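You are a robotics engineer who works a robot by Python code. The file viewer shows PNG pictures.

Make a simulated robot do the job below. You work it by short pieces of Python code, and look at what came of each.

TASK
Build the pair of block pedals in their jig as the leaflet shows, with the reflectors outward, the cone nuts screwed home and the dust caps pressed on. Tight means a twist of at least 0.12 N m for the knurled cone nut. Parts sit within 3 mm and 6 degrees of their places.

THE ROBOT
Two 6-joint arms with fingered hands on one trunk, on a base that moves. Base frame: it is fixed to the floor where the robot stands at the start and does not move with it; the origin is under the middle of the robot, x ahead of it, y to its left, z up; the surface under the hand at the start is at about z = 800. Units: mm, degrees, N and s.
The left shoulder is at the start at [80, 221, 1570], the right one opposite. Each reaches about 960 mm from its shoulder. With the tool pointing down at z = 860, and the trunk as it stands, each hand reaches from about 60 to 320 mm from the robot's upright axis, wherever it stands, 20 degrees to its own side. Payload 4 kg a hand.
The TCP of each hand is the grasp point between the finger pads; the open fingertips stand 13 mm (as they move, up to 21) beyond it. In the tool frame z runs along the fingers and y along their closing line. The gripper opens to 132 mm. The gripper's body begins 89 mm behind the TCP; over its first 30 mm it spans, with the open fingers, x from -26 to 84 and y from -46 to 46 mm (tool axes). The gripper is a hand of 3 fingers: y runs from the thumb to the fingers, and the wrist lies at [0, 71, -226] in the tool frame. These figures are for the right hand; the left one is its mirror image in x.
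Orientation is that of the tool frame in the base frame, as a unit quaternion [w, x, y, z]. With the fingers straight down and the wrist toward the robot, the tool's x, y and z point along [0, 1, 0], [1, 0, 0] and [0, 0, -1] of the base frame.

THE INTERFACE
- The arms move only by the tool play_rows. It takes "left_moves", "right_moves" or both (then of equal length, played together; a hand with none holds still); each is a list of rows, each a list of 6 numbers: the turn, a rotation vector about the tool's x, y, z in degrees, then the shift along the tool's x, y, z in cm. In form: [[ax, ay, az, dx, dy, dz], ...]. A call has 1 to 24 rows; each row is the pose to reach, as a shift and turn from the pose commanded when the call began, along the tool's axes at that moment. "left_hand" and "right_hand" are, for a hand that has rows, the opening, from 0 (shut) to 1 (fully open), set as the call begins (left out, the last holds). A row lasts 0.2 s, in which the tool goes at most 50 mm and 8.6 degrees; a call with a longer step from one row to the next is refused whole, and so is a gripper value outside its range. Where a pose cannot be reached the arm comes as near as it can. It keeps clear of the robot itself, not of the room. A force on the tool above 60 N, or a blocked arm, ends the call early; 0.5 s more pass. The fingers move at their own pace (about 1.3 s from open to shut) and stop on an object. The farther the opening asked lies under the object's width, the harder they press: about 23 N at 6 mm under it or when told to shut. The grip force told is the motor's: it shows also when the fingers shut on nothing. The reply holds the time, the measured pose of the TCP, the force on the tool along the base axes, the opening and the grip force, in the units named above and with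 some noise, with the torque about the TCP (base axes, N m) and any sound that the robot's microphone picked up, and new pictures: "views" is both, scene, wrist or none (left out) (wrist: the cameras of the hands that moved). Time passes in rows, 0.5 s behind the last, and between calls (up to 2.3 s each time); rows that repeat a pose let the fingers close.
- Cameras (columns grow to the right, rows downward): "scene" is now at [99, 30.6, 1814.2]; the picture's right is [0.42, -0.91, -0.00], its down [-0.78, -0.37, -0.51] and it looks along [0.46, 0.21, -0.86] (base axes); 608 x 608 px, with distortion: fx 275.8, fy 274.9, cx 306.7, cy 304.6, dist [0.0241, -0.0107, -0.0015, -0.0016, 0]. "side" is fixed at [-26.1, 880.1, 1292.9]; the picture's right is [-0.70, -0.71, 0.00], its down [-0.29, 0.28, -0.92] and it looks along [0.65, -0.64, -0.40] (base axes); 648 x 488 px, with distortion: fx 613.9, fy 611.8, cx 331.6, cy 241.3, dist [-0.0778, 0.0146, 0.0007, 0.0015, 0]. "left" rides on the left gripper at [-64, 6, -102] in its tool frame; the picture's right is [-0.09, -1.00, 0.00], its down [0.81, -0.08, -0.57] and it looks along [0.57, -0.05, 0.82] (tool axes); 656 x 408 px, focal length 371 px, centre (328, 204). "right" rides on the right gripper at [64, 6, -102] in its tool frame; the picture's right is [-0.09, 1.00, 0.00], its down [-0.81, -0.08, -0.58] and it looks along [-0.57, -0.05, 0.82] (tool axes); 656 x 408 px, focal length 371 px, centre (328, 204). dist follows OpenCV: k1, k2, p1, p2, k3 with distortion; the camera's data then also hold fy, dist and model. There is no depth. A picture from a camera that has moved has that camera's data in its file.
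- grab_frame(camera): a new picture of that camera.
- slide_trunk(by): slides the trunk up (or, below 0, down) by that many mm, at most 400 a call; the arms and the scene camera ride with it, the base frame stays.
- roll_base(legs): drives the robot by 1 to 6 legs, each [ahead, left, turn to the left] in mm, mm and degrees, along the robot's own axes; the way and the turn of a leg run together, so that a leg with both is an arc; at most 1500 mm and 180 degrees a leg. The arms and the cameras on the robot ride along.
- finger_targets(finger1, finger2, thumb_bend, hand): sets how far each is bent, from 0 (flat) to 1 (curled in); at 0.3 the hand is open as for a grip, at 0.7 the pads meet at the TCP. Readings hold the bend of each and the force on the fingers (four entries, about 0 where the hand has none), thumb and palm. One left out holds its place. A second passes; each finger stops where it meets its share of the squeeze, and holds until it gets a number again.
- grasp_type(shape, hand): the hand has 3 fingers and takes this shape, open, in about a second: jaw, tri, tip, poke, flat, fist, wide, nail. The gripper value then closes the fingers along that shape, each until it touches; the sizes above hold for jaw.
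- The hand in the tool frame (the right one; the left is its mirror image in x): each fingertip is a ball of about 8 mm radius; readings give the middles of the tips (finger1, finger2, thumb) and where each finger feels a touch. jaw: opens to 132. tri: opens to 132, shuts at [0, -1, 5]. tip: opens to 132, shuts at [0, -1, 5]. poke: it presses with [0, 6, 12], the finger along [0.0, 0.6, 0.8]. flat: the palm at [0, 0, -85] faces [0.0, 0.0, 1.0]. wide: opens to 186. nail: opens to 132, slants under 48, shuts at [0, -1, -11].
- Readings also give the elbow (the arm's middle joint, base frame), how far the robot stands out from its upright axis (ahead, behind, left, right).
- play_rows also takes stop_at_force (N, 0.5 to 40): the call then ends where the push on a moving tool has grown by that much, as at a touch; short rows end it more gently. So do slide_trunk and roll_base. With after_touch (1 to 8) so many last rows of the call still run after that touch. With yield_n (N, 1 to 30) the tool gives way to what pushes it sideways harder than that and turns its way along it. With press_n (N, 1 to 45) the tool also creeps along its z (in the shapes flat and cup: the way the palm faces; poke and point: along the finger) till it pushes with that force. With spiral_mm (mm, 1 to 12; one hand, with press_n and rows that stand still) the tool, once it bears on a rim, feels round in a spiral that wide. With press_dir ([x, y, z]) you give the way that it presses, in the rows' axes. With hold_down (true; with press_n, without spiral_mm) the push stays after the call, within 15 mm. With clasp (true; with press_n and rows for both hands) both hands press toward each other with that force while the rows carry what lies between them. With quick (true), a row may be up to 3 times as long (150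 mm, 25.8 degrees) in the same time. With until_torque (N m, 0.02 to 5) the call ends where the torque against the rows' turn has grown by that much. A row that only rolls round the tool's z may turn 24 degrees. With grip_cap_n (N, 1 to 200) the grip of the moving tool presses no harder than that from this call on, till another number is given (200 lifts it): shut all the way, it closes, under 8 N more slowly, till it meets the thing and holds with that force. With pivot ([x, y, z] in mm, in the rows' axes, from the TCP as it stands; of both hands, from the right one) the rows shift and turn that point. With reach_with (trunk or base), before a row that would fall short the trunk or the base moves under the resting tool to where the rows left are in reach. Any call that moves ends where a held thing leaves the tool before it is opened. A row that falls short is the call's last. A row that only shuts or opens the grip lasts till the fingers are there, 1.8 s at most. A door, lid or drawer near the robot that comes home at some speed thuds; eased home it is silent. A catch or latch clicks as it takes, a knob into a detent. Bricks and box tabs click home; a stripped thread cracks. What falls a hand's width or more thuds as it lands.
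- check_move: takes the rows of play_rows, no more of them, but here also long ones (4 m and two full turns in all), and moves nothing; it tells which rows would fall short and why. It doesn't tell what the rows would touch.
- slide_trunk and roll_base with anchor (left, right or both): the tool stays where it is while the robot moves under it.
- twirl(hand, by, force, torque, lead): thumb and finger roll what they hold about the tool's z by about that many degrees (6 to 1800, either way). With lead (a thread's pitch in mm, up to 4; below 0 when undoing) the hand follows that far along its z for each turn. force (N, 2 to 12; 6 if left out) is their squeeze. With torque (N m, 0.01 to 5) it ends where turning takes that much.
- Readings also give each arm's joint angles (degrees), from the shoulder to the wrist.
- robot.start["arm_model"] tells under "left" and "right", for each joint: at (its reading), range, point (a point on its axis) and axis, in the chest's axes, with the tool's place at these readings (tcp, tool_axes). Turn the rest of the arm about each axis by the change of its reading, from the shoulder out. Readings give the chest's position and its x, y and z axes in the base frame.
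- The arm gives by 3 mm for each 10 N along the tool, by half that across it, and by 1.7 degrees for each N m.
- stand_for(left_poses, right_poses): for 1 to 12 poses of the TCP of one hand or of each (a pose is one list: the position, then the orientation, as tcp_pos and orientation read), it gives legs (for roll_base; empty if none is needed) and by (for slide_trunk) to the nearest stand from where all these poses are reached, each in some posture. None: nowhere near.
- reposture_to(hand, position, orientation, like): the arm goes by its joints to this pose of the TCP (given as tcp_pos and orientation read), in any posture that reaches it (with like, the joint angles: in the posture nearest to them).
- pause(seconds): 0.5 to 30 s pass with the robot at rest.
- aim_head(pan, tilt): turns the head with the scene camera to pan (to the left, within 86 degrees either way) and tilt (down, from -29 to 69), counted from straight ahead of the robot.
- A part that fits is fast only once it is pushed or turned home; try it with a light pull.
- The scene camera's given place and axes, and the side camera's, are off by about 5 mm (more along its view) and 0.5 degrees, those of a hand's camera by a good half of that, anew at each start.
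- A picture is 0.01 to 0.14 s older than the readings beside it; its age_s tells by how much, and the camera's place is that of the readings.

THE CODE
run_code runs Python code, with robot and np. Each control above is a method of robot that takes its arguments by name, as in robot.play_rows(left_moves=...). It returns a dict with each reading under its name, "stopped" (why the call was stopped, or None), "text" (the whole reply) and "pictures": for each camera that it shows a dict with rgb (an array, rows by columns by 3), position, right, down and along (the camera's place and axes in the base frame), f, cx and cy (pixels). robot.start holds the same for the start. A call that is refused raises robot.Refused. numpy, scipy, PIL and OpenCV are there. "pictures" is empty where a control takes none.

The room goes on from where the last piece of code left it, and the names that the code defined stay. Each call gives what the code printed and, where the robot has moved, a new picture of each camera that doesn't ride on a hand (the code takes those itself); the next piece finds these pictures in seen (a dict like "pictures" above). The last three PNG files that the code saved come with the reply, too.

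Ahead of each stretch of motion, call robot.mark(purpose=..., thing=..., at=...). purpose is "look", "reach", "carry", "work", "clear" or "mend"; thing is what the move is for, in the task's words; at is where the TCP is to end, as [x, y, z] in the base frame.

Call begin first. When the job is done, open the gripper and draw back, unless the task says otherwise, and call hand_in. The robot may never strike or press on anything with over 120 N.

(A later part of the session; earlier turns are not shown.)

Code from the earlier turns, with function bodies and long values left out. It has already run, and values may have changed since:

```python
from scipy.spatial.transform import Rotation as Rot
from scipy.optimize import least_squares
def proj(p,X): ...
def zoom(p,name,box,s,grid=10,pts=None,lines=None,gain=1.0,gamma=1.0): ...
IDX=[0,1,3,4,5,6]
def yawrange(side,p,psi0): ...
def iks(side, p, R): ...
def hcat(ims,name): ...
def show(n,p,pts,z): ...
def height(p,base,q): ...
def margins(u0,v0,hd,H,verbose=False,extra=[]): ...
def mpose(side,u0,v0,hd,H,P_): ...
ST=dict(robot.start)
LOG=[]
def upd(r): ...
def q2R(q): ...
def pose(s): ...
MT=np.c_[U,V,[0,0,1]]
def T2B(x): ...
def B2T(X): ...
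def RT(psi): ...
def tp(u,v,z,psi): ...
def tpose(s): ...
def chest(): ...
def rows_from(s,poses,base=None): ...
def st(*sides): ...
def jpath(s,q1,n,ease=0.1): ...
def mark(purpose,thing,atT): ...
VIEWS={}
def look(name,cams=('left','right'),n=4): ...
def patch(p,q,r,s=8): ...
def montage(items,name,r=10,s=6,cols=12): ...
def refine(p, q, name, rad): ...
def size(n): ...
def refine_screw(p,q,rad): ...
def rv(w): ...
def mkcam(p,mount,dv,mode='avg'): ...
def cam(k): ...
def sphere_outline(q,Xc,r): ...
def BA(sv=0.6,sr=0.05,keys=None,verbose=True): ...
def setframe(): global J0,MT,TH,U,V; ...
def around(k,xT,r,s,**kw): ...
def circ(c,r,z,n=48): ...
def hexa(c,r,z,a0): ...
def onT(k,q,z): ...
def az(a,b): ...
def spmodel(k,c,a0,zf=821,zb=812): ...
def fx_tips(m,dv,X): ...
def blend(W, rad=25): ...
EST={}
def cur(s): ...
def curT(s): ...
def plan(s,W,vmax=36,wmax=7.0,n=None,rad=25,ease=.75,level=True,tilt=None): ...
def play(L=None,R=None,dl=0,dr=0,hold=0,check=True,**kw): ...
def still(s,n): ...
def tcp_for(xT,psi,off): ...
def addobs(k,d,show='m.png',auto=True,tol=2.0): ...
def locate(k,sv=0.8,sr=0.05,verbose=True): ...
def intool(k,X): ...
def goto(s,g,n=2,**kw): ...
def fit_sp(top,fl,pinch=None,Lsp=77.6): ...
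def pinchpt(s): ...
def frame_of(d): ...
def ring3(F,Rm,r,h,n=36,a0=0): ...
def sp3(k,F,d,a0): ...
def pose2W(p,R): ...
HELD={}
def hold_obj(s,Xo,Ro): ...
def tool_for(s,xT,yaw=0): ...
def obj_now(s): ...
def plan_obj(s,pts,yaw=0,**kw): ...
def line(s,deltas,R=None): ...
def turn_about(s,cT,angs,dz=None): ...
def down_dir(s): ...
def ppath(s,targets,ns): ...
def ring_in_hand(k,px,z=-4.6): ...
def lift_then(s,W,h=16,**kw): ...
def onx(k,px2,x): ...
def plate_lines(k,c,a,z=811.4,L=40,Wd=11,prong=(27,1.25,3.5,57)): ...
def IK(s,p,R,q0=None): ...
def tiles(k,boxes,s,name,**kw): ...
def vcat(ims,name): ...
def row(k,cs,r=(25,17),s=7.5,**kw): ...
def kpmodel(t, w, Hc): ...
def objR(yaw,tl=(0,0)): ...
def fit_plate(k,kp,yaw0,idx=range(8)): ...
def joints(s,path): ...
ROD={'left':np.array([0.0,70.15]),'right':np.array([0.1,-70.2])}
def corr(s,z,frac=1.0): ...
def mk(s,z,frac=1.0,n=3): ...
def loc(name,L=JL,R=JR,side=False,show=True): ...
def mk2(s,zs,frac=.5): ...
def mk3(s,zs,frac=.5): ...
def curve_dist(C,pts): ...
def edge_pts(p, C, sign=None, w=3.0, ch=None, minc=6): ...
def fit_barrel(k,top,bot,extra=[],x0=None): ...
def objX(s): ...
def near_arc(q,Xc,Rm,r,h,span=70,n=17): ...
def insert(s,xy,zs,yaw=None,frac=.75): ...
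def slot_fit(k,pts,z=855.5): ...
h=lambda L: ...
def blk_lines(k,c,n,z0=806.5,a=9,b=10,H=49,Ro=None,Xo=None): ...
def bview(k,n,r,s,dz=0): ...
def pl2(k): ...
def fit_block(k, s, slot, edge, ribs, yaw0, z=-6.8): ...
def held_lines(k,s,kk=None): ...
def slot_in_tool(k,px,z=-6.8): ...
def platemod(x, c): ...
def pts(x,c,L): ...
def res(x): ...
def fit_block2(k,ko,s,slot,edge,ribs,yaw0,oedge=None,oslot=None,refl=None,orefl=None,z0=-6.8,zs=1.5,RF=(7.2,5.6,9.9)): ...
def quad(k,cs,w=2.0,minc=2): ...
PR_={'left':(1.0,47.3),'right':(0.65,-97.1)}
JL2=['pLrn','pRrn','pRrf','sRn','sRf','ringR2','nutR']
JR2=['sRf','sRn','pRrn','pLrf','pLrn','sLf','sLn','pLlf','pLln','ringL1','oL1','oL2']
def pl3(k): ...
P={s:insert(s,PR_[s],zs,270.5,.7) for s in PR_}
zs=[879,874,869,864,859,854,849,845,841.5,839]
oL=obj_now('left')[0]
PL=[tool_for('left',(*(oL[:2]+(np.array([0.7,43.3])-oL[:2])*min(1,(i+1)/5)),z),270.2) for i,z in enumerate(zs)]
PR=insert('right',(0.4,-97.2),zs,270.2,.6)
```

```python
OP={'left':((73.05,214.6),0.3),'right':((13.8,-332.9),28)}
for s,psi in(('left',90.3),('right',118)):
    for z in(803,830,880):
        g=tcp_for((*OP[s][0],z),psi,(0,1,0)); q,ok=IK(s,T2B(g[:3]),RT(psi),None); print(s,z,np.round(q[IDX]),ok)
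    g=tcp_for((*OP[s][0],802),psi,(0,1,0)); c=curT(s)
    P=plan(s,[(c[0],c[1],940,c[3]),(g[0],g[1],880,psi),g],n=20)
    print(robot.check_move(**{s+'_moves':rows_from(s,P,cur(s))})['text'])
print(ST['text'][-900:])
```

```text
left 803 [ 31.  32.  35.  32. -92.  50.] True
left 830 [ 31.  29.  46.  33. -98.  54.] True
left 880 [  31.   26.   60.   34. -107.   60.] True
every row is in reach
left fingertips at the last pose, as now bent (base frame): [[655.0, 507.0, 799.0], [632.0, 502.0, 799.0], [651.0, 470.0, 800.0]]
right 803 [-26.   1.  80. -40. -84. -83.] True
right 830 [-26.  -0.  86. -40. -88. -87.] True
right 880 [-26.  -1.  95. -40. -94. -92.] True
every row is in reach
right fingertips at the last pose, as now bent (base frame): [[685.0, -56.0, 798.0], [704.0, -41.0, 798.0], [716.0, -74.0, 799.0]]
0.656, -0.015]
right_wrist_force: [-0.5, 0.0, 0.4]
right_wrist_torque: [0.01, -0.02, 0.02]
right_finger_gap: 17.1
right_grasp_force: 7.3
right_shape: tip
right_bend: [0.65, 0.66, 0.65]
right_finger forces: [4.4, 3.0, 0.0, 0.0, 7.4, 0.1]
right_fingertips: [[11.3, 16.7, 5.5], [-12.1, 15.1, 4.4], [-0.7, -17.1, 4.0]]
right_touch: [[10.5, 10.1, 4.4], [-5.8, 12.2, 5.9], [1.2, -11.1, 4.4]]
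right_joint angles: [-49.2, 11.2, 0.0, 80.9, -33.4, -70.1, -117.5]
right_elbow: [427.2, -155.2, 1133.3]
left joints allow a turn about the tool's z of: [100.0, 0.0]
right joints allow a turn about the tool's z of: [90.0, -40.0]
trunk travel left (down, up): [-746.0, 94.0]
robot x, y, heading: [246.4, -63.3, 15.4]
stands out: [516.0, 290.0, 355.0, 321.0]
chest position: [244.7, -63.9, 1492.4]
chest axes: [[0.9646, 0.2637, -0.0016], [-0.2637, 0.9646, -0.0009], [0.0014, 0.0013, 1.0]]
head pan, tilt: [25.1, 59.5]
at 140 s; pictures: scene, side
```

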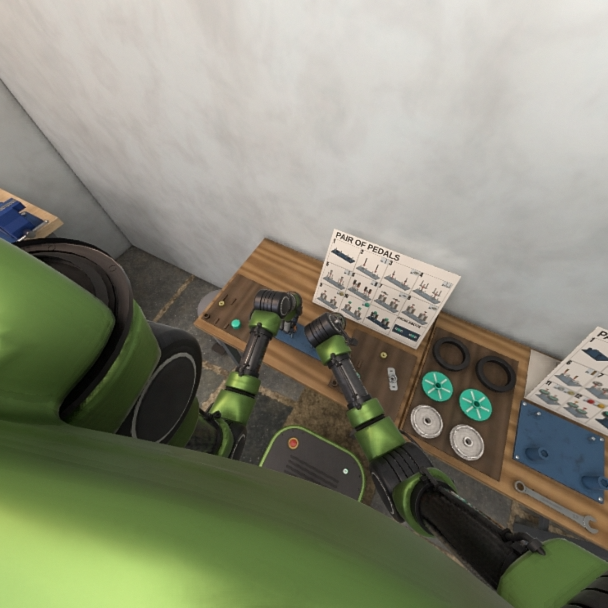

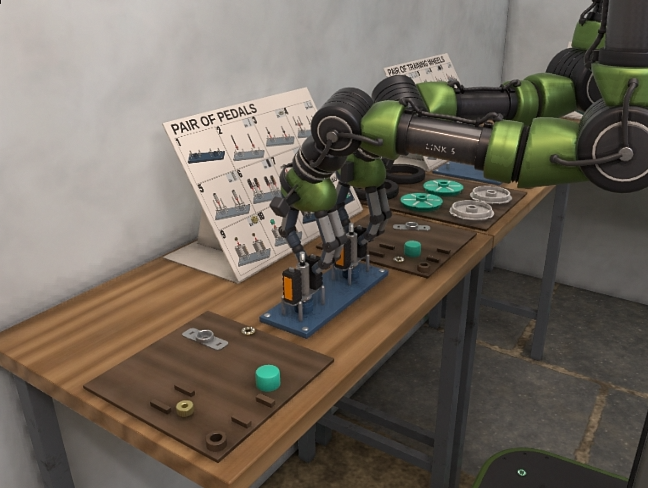

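```python
gL=tcp_for((*OP['left'][0],826),90.3,(0,2,0)); gR=tcp_for((*OP['right'][0],826),118,(0,2,0))
mark('clear','rubber blocks',curT('left'))
upd(robot.grasp_type(shape='nail',hand='left')); upd(robot.grasp_type(shape='nail',hand='right'))
EST.clear(); cl,cr=curT('left'),curT('right')
PL=plan('left',[(cl[0],cl[1],940,cl[3]),(35,135,930,135),(68,205,870,97),gL],n=18,rad=25)
PR=plan('right',[(cr[0],cr[1],935,cr[3]),(8,-220,920,148),(gR[0],gR[1]+5,865,121),gR],n=18,rad=25)
for P in(PL,PR): print(np.round([[*B2T(p),np.degrees(np.arctan2((MT.T@R)[1,1],(MT.T@R)[0,1]))] for p,R in P])[:9].tolist())
mark('reach','outer plates',gL)
play(PL,PR,left_hand=.28,right_hand=.28)
st()
look('v50',['left','right','side'])
def op_lines(k,c,a,z=806.5,Ro=None,Xo=None):
    q=cam(k); Ro=objR(a) if Ro is None else Ro; Xo=T2B([c[0],c[1],z]) if Xo is None else Xo
    F=lambda L:proj(q,Xo+np.array(L,float)@Ro.T)
    rect=lambda x,a,b,h:[(x+a,b,h),(x-a,b,h),(x-a,-b,h),(x+a,-b,h),(x+a,b,h)]
    return [F(rect(0,38,12,1.5)),F(rect(27,2.05,4.55,1.5)),F(rect(-27,2.05,4.55,1.5)),proj(q,ring3(Xo,Ro,12.7,8)),proj(q,ring3(Xo,Ro,4.5,1.5))]
vcat([zoom(VIEWS[k],None,(0,0,656,408),2,grid=0,lines=op_lines(k,*OP[s])) for s,k in(('left','v50_l'),('right','v50_r'))],'a.png')
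zoom(VIEWS['v50_side'],'c.png',(270,210,390,330),8,grid=0,gamma=.7)
```

```text
[[-2.0, 45.0, 889.0, 177.0], [-2.0, 45.0, 902.0, 177.0], [-1.0, 46.0, 924.0, 177.0], [4.0, 58.0, 937.0, 171.0], [10.0, 73.0, 937.0, 164.0], [16.0, 87.0, 935.0, 157.0], [22.0, 102.0, 934.0, 150.0], [28.0, 117.0, 932.0, 144.0], [33.0, 131.0, 928.0, 137.0]]
[[0.0, -95.0, 885.0, 176.0], [0.0, -95.0, 894.0, 176.0], [0.0, -95.0, 910.0, 176.0], [1.0, -104.0, 930.0, 174.0], [2.0, -126.0, 931.0, 169.0], [4.0, -149.0, 929.0, 164.0], [5.0, -171.0, 926.0, 159.0], [6.0, -193.0, 923.0, 154.0], [8.0, -215.0, 919.0, 149.0]]
left T [ 73.07 213.71 827.2 ] psi 90.6 tilt [0.35 0.08] F [-0.12 -0.08 -0.3 ] Tq [ 0.01 -0.   -0.03] gap 37.2 gf 0.0 
   tips [[-12.0, 27.4, -10.7], [12.0, 25.9, -11.6], [0.3, -26.5, -11.6]] ff [0.1, 0.0, 0.0, 0.1, 0.0, 0.0] q [ 31.  28.  46.  33. -98.  54.]
right T [  15.28 -334.61  825.7 ] psi 118.0 tilt [ 0.05 -0.34] F [-0.27  1.08 -0.1 ] Tq [ 0.01 -0.05 -0.01] gap 37.2 gf 0.1 
   tips [[12.9, 26.8, -11.2], [-11.3, 26.4, -9.8], [-0.4, -27.6, -12.1]] ff [0.0, 0.1, 0.0, 0.0, 0.0, 0.0] q [-26.   0.  85. -40. -87. -86.]
t 146.2 stopped None
at 146 s; pictures: scene, side, a.png, c.png
```

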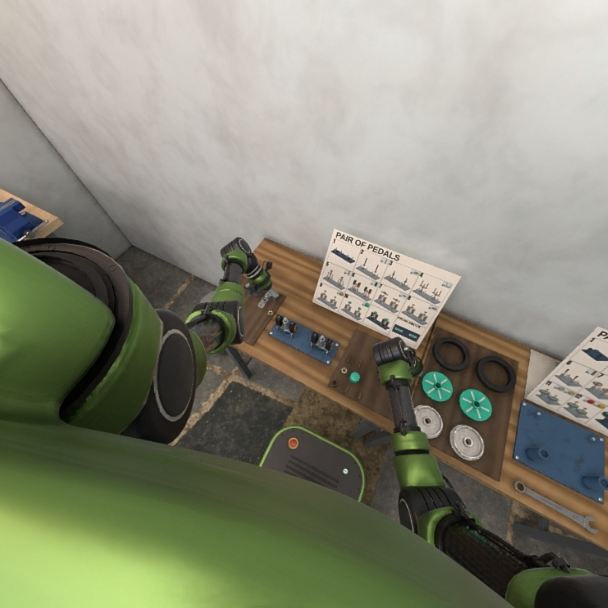

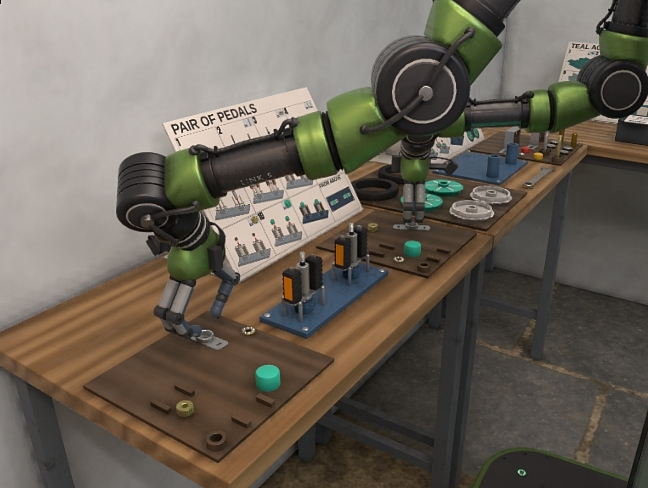

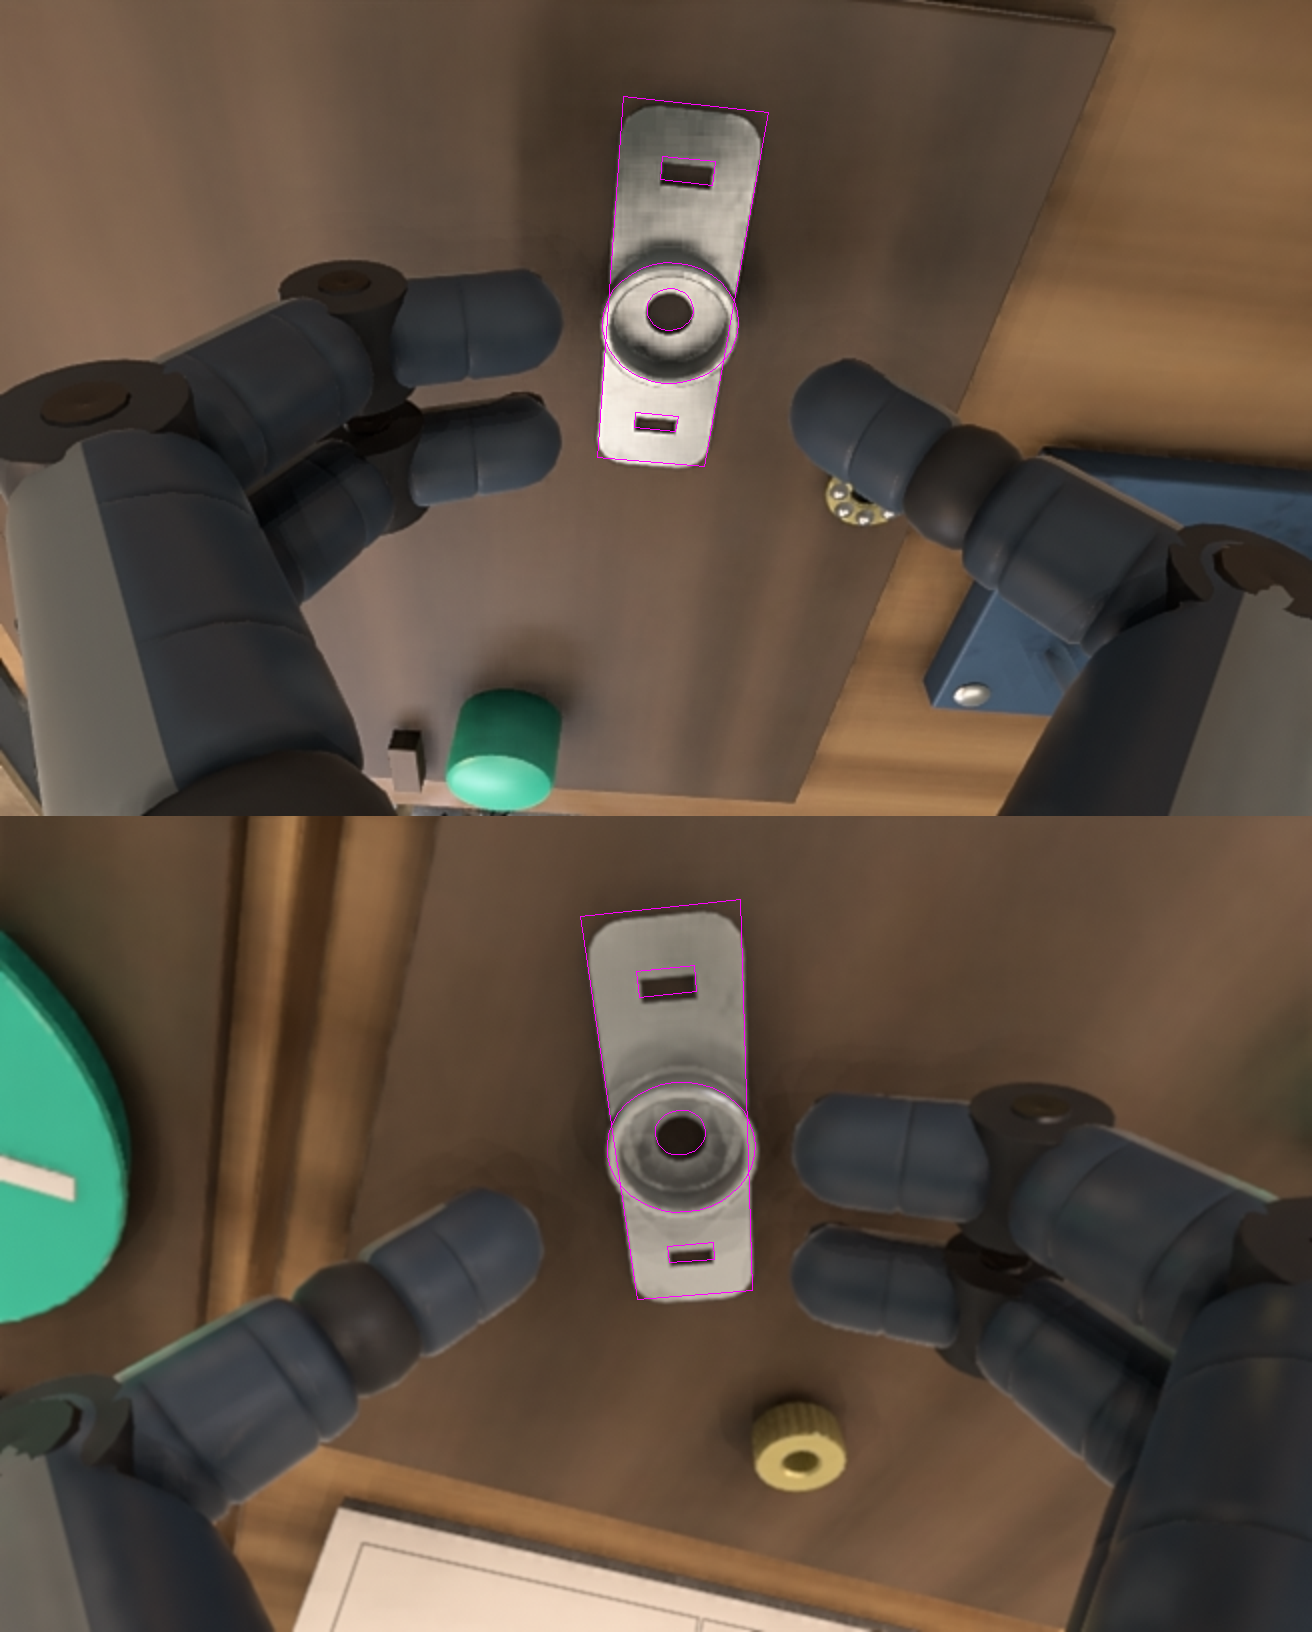

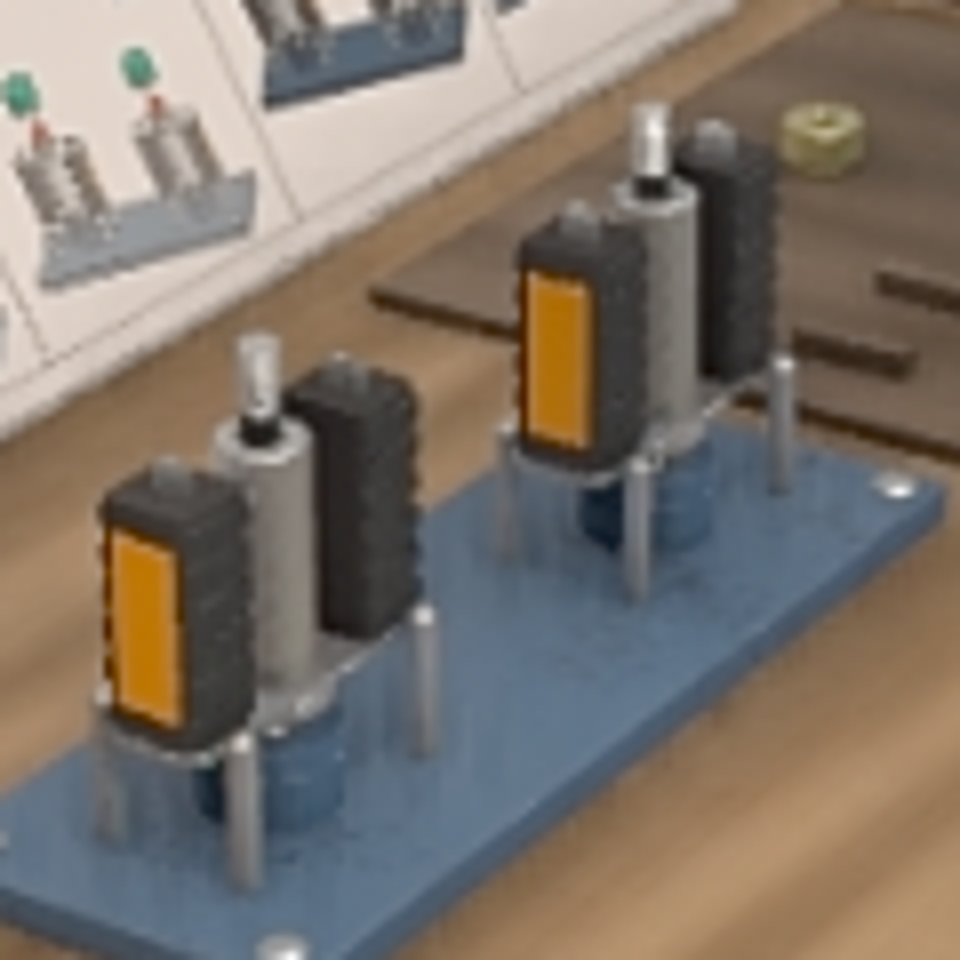

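```python
it=addobs('v50_l',{'oL1':(687,175),'oL2':(656,424),'sLn':(971,694)}); locate('v50_l')
it+=addobs('v50_r',{'oR2':(668,987-816),'oR1':(692,1255-816),'nutR':(800,1461-816)}); locate('v50_r')
montage(it,'m.png',r=18,s=4,cols=13)
OP={'left':((73.05,214.65),0.3),'right':((13.75,-332.9),27.9)}
ims=[]
for s,k in(('left','v50_l'),('right','v50_r')):
    print(intool(k,T2B([*OP[s][0],806.5])))
    ims.append(zoom(VIEWS[k],None,(280,35,400,255),5,lines=op_lines(k,*OP[s])))
hcat(ims,'a.png')
```

```text
v50_l tool [ 74.3  214.15 826.38] | reading-vision [-1.23 -0.44  0.82] camdata-vision [-0.    0.71  0.37] rot [ 0.01 -0.   -0.01] 
   res {'oL1': (0.2, -0.0), 'oL2': (-0.2, 0.0), 'sLn': (-0.0, -0.1)}
v50_r tool [  14.78 -335.75  824.92] | reading-vision [0.5  1.13 0.78] camdata-vision [1.16 0.3  0.39] rot [-0.    0.   -0.02] 
   res {'oR2': (-0.0, -0.3), 'oR1': (0.7, 0.8), 'nutR': (-1.5, -0.3)}
[ 1.32  0.44 19.88]
[-0.53  3.07 18.4 ]
at 146 s; pictures: m.png, a.png
```

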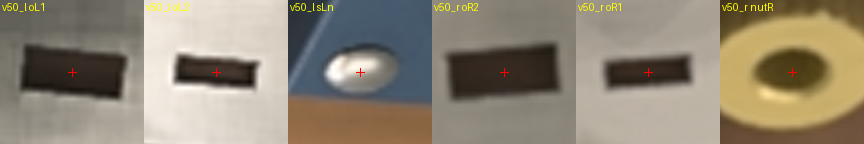

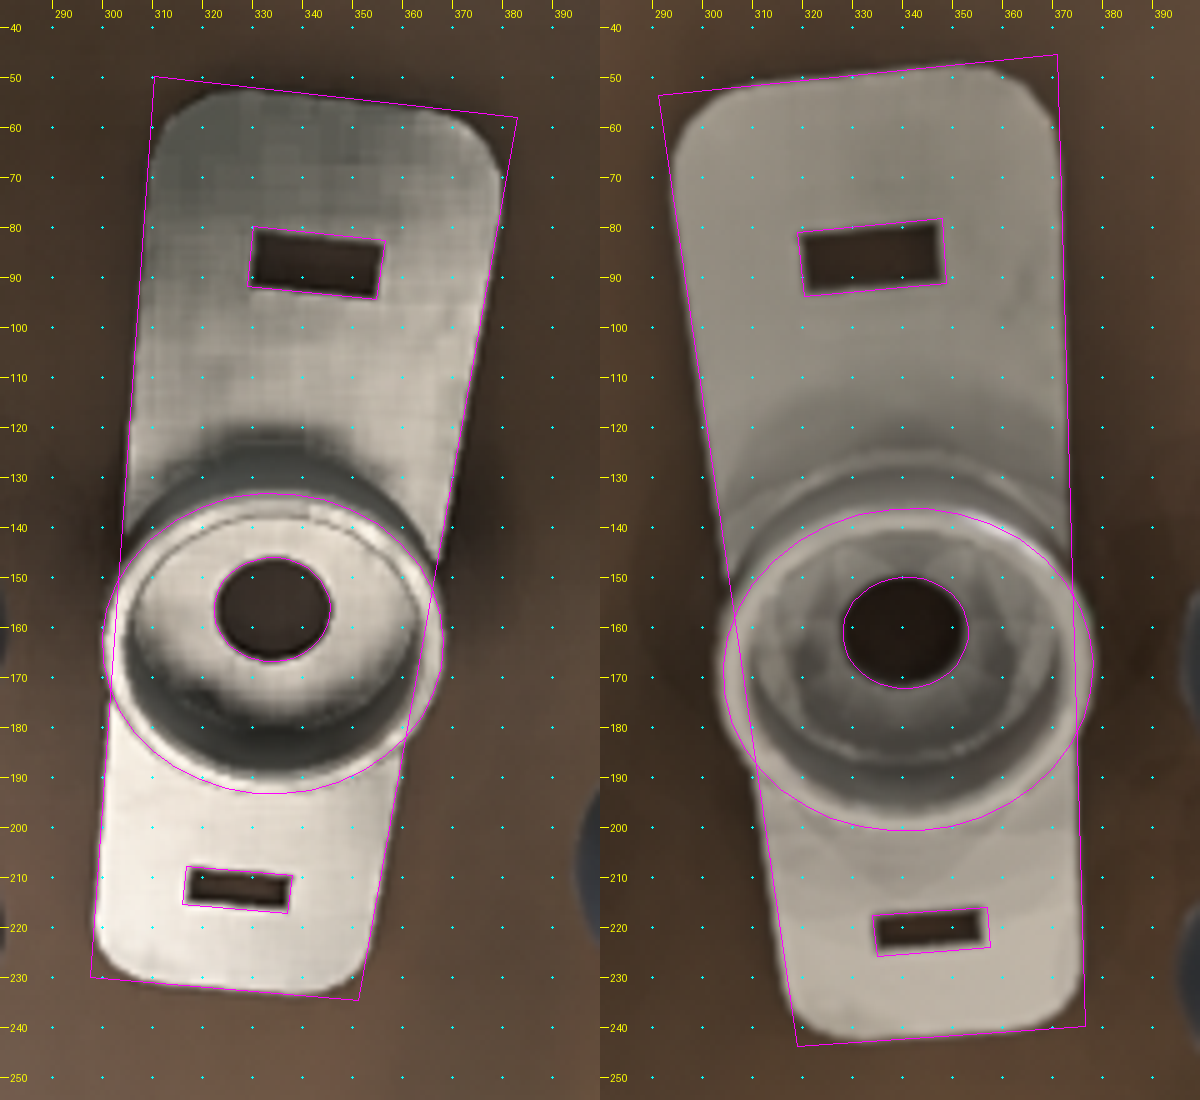

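```python
G={}
for s,psi in(('left',90.3),('right',117.9)):
    g=tcp_for((*OP[s][0],806),psi,(0,2,0)); c=curT(s); g[:2]=c[:2]+(g[:2]-c[:2])*.65; G[s]=g
mark('reach','outer plates',(*G['left'][:2],804))
play(goto('left',G['left'],3),goto('right',G['right'],3))
play(still('left',3),still('right',3),press_n=3)
st(); look('v51')
def plate_in_tool(k,p1,p2,z=-3.8):
    a,b=slot_in_tool(k,p1,z),slot_in_tool(k,p2,z); print(k,'centre',(a+b)/2,'len',np.linalg.norm(a-b),'ang',np.degrees(np.arctan2((a-b)[1],(a-b)[0])))
hcat([zoom(VIEWS[k],None,(240,35,440,295),3.2,lines=op_lines(k,*OP[s])) for s,k in(('left','v51_l'),('right','v51_r'))],'a.png')
```

```text
left T [ 73.51 211.98 803.2 ] psi 90.1 tilt [ 0.34 -0.04] F [0.99 0.3  2.  ] Tq [-0.02 -0.04  0.01] gap 37.4 gf 0.0 
   tips [[-12.0, 27.4, -10.7], [12.0, 25.9, -11.6], [0.3, -26.5, -11.6]] ff [0.0, 0.0, 0.1, 0.0, 1.8, 0.1] q [ 31.  32.  37.  32. -92.  50.]
right T [  13.56 -334.03  805.4 ] psi 117.5 tilt [0.23 0.03] F [-0.42 -0.52  3.4 ] Tq [-0.08 -0.07 -0.01] gap 37.2 gf 0.1 
   tips [[12.9, 26.8, -11.2], [-11.3, 26.4, -9.8], [-0.4, -27.6, -12.1]] ff [0.0, 0.0, 0.0, 0.1, 3.0, 0.0] q [-26.   1.  81. -40. -84. -83.]
t 148.6 stopped None
at 149 s; pictures: scene, side, a.png
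```

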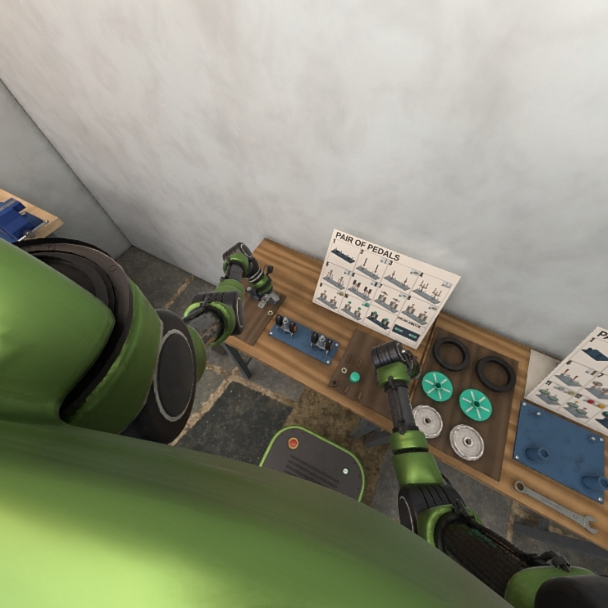

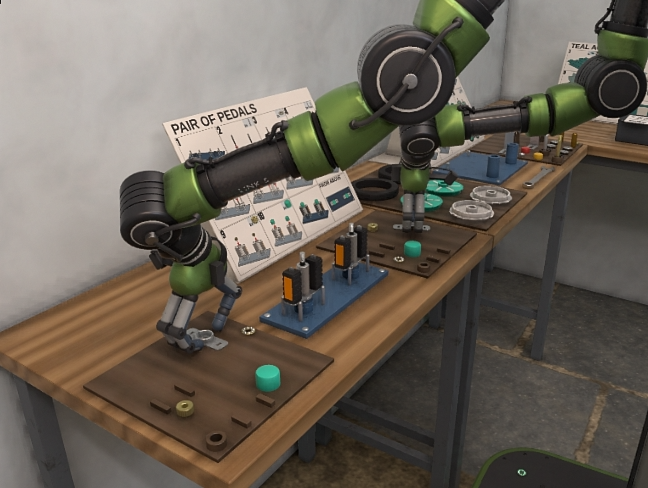

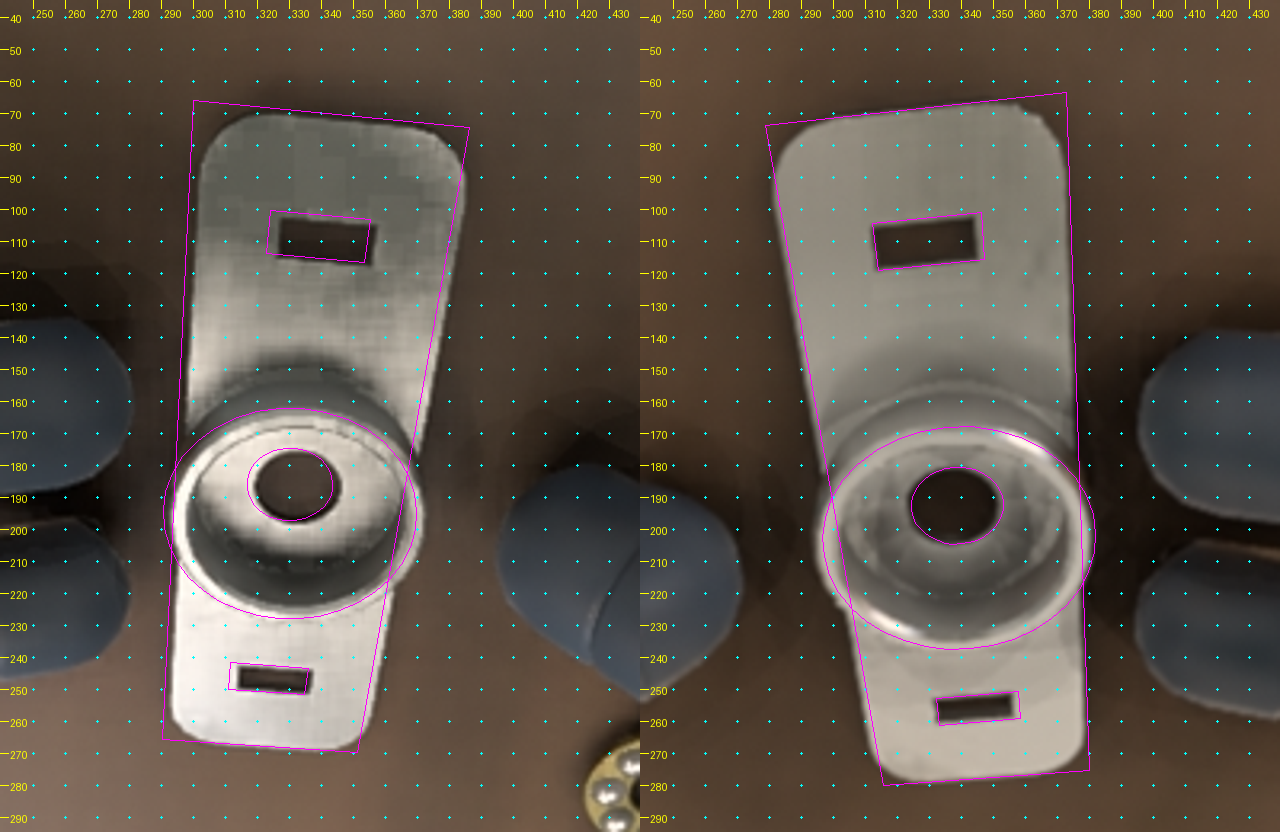

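```python
plate_in_tool('v51_l',(341.8,109.8),(325.5,247),-4); plate_in_tool('v51_r',(328.8,110),(344,255.8),-4)
play(still('left',5),still('right',5),left_hand=0,right_hand=0,grip_cap_n=7,press_n=2)
st(); look('v52')
hcat([zoom(VIEWS[k],None,(240,35,440,295),3.2) for s,k in(('left','v52_l'),('right','v52_r'))],'a.png')
```

```text
v51_l centre [ 0.99  1.11 -4.  ] len 54.20878503475035 ang 179.7693497906783
v51_r centre [-0.01  1.54 -4.  ] len 53.72606550162524 ang -0.1312073485296608
left T [ 73.59 213.29 804.4 ] psi 90.1 tilt [-0.13 -0.1 ] F [ 1.25 -0.38  2.  ] Tq [ 0.02 -0.   -0.02] gap 20.2 gf 7.1 
   tips [[-12.0, 16.5, -10.9], [11.9, 18.3, -11.0], [-0.1, -17.5, -12.7]] ff [3.5, 3.3, 0.0, 0.0, 5.9, 0.0] q [ 31.  32.  36.  32. -93.  50.]
right T [  14.03 -334.24  802.9 ] psi 117.5 tilt [0.2  0.26] F [-1.94  0.94  3.1 ] Tq [0.05 0.04 0.01] gap 21.3 gf 7.3 
   tips [[11.3, 17.5, -10.8], [-11.5, 17.3, -10.5], [0.3, -18.2, -12.4]] ff [3.6, 3.7, 0.0, 0.0, 7.0, 0.0] q [-26.   1.  81. -40. -84. -83.]
t 151.0 stopped None
at 151 s; pictures: scene, side, a.png
```

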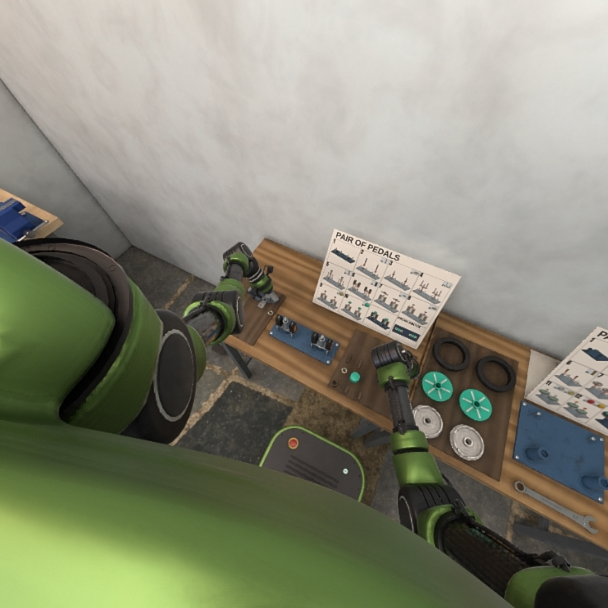

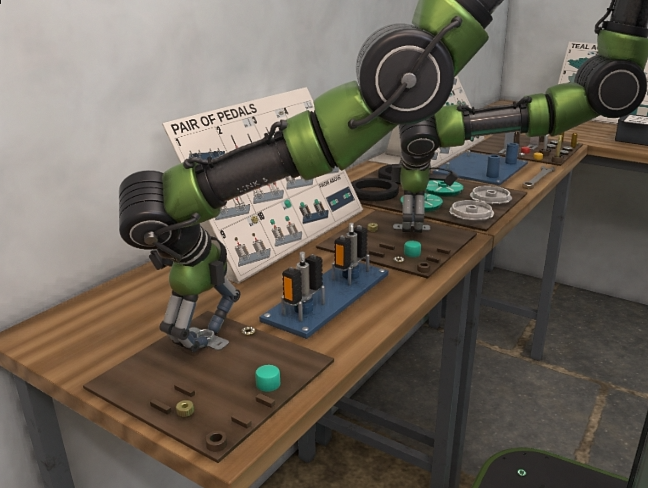

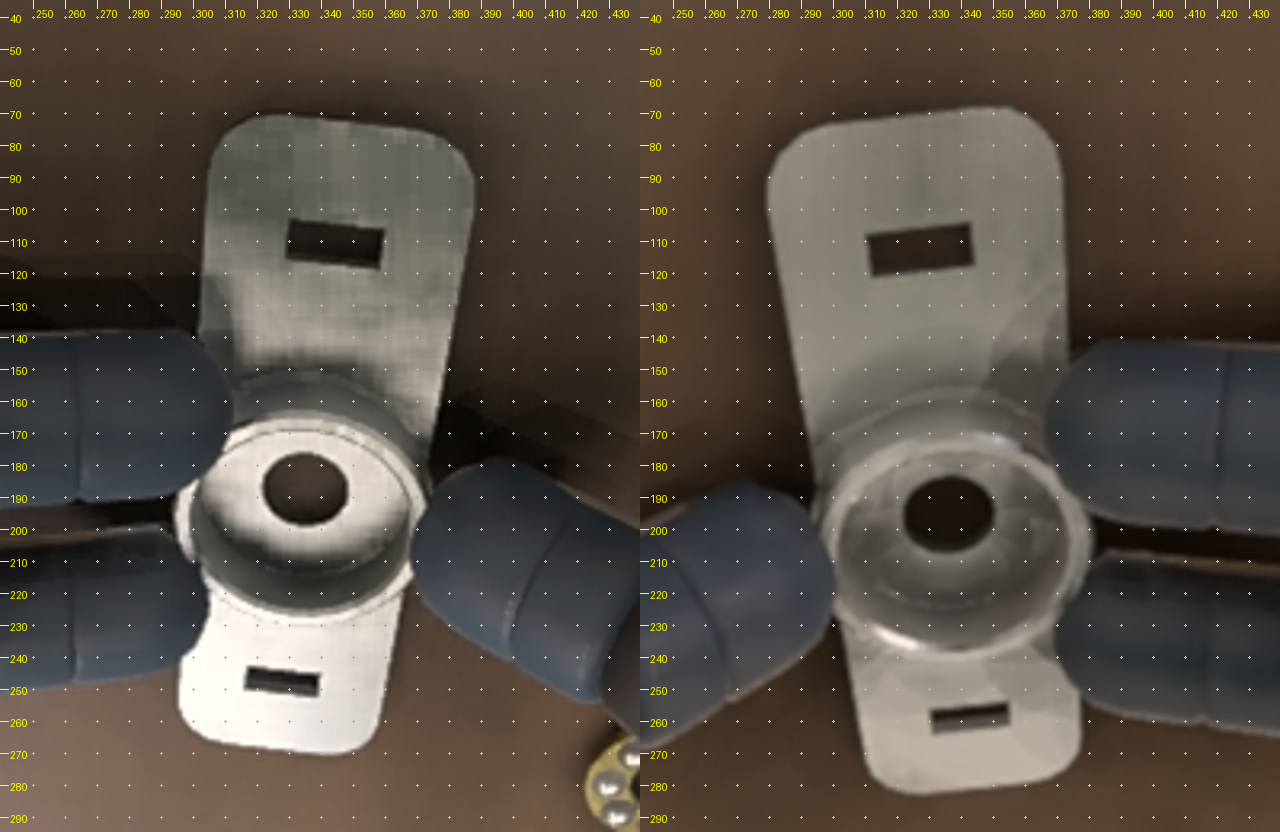

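```python
mark('carry','outer plates',(0,70,886))
play(line('left',[(0,0,5),(0,0,13),(0,0,21)]),line('right',[(0,0,5),(0,0,13),(0,0,21)]))
st(); look('v53',['left','right','side'])
hcat([zoom(VIEWS[k],None,(240,35,440,295),3.2) for s,k in(('left','v53_l'),('right','v53_r'))],'a.png')
hcat([zoom(VIEWS['v53_side'],None,(160,290,260,360),7,grid=0),zoom(VIEWS['v53_side'],None,(375,185,450,240),8,grid=0)],'b.png')
```

```text
left T [ 73.57 213.19 825.  ] psi 90.1 tilt [-0.13 -0.1 ] F [-0.05  0.22  0.9 ] Tq [ 0.01  0.02 -0.05] gap 20.0 gf 7.4 
   tips [[-12.0, 16.5, -10.9], [11.9, 18.3, -11.0], [-0.1, -17.5, -12.7]] ff [2.5, 3.2, 0.0, 0.0, 5.1, 0.1] q [ 31.  29.  45.  33. -98.  54.]
right T [  14.23 -333.77  823.5 ] psi 117.5 tilt [0.1  0.13] F [ 0.2  -0.04 -0.3 ] Tq [-0.01  0.02  0.  ] gap 21.3 gf 6.8 
   tips [[11.3, 17.5, -10.8], [-11.5, 17.3, -10.5], [0.3, -18.2, -12.4]] ff [3.1, 3.0, 0.0, 0.1, 5.7, 0.0] q [-26.  -0.  85. -40. -87. -85.]
t 152.2 stopped None
at 152 s; pictures: scene, side, a.png, b.png
```

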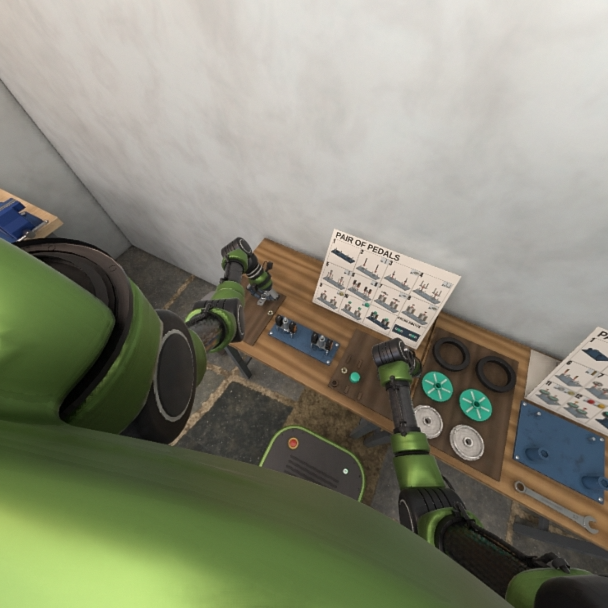

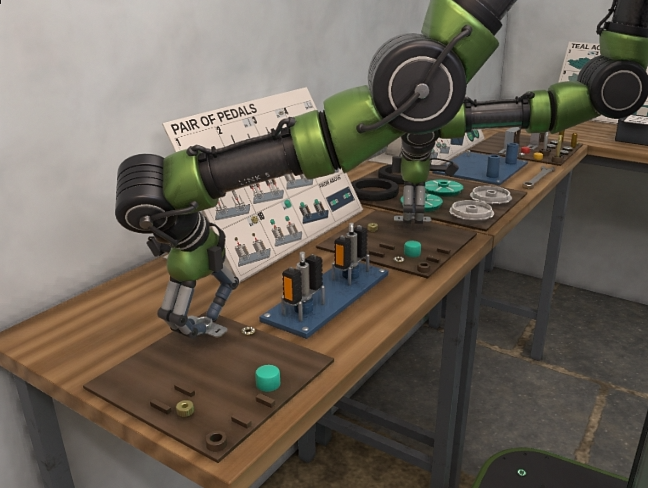

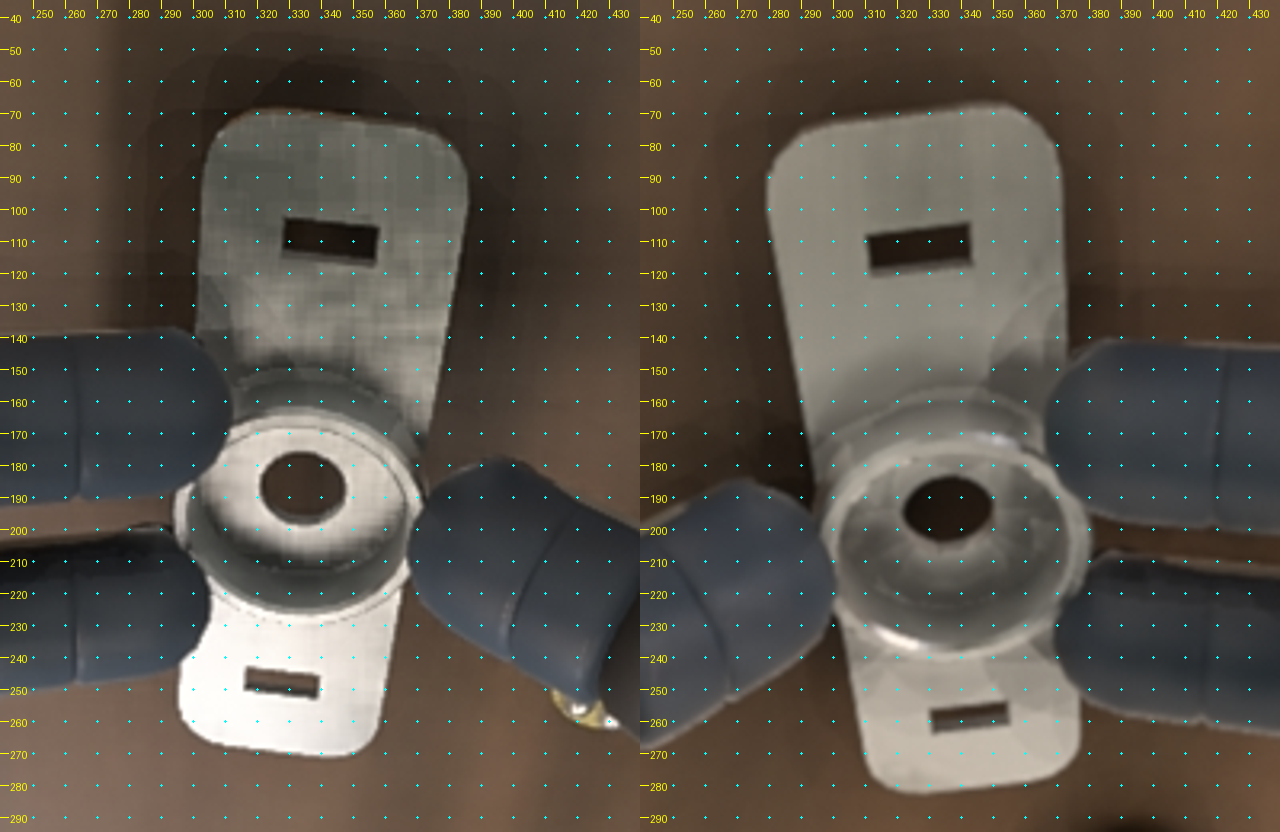

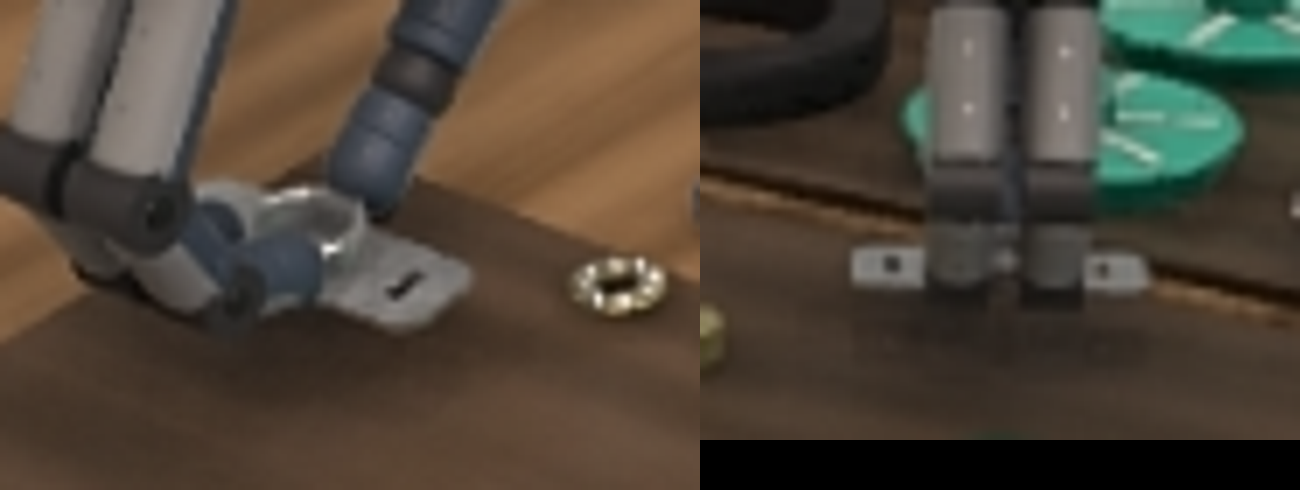

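```python
def op_curves(Xo,Ro,q):
    F=lambda a,b,n:proj(q,Xo+(np.array(a,float)+np.linspace(0,1,n)[:,None]*(np.array(b,float)-a))@Ro.T)
    sg=np.sign((Ro.T@(q['position']-Xo))[0]); h=1.5; C=[]
    for y in(12,-12): C+=[F((sg*31,y,h),(sg*21,y,h),12),F((-sg*25,y,h),(-sg*32,y,h),6)]
    C+=[F((-sg*38,-6,h),(-sg*38,6,h),8),F((sg*38,-6,h*.3),(sg*38,6,h*.3),8)]
    for x in(27,-27):
        C+=[F((x+sg*2.05,-3,h),(x+sg*2.05,3,h),6)]
        for y in(4.55,-4.55): C+=[F((x-1,y,h),(x+1,y,h),3)]
    C+=[near_arc(q,Xo,Ro,4.5,1.5,span=80,n=13)]
    w=Ro.T@(q['position']-Xo); a0=np.arctan2(w[1],w[0])
    for a in(a0,a0+np.pi):
        t=a+np.radians(np.linspace(-28,28,9)); C.append(proj(q,Xo+np.c_[12.85*np.cos(t),12.85*np.sin(t),np.full(9,8)]@Ro.T))
    return C
def fit_op(k,s,x0,w=(4,2,1.5),show=True):
    q=cam(k); t,R=q['tool']; R0=RT(180).T@objR(90); x=np.array(x0,float)
    def mod(x): return t+R@x[:3],R@rv(np.radians(x[3:]))@R0
    for w_ in w:
        E=[edge_pts(VIEWS[k],C,w=w_,minc=4) for C in op_curves(*mod(x),q)]
        def res(x): return np.concatenate([curve_dist(C,e) for C,e in zip(op_curves(*mod(x),q),E) if len(e)]+[(x-x0)/[3,3,2,2,2,5]])
        r_=least_squares(res,x,loss='soft_l1',f_scale=.5); x=r_.x
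    HELD[s]=(x[:3],rv(np.radians(x[3:]))@R0); print(k,np.round(x,2),'rms',np.sqrt(np.mean(r_.fun**2)).round(2),obj_now(s))
    return x,zoom(VIEWS[k],None,(265,55,405,295),4.5,lines=op_lines(k,None,None,Ro=mod(x)[1],Xo=mod(x)[0]))
EST.clear()
xo={}; ims=[]
for s,k,x0 in(('left','v53_l',(1,0.4,-2.5,0,0,0)),('right','v53_r',(-0.6,1,-2.5,0,0,0))):
    xo[s],im=fit_op(k,s,x0); ims.append(im)
hcat(ims,'a.png')
for s in('left','right'): print(pose2W(*tool_for(s,(*ROD[s],931),90)))
```

```text
v53_l [ 1.06  0.51 -2.68  1.59  0.79 -0.78] rms 0.46 (array([ 72.51, 213.7 , 827.68]), array([0.9, 1.7]), np.float64(0.817418578101903))
v53_r [-0.53  0.93 -3.55  2.35  0.33 -0.06] rms 0.47 (array([  14.27, -332.71,  827.05]), array([-0.89,  2.1 ]), np.float64(27.58167768112197))
(array([  0.45,  71.24, 928.32, 179.23]), array([ 0.8 ,  1.59, -0.01]))
(array([  0.88, -70.71, 927.41, 179.95]), array([ 0.33,  2.35, -0.01]))
at 152 s; pictures: a.png
```

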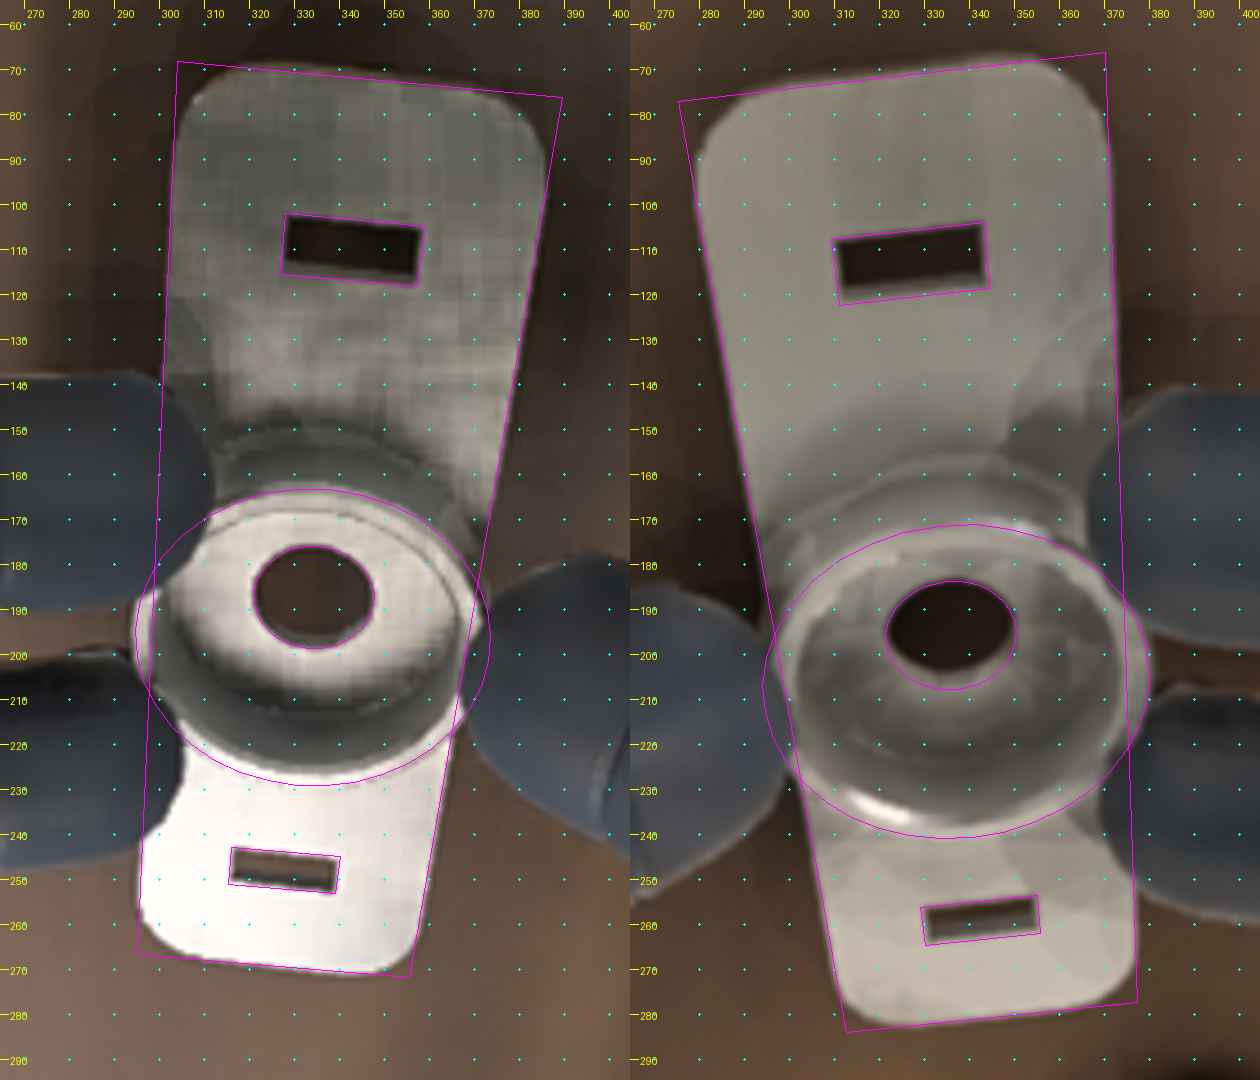

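```python
for s,k in(('left','v51_l'),('right','v51_r'),('left','v52_l'),('right','v52_r')):
    fit_op(k,s,{'left':(1,0.6,-2.5,0,0,0),'right':(-0.3,1.2,-2.7,0,0,0)}[s],w=(4,2,1.5))
    t,R=cam(k)['tool']; print('   true level would be', np.degrees(Rot.from_matrix((R.T@objR(OP[s][1]))@(RT(180).T@objR(90)).T).as_rotvec()))
```

```text
v51_l [ 1.22  1.14 -2.48 -0.11  0.02 -0.2 ] rms 0.47 (array([ 72.36, 214.34, 827.48]), array([ 0.15, -0.01]), np.float64(0.25027015339018427))
   true level would be [ 0.07  0.27 -0.23]
v51_r [-0.52  1.44 -2.2   0.01  0.42 -0.15] rms 0.45 (array([  14.02, -332.26,  825.71]), array([0.26, 0.07]), np.float64(27.678347041793142))
   true level would be [ 0.06  0.19 -0.32]
v52_l [ 1.09  0.28 -2.93  1.31 -0.27 -0.36] rms 0.44 (array([ 72.49, 213.48, 827.93]), array([-0.15,  1.41]), np.float64(0.4179410614107606))
   true level would be [-0.13 -0.27 -0.28]
v52_r [-0.48  0.98 -3.74  1.57  0.32 -0.03] rms 0.43 (array([  14.19, -332.69,  827.24]), array([-0.54,  1.42]), np.float64(27.55204568992118))
   true level would be [ 0.24  0.21 -0.29]
at 152 s; pictures: none, as the robot has not moved
```

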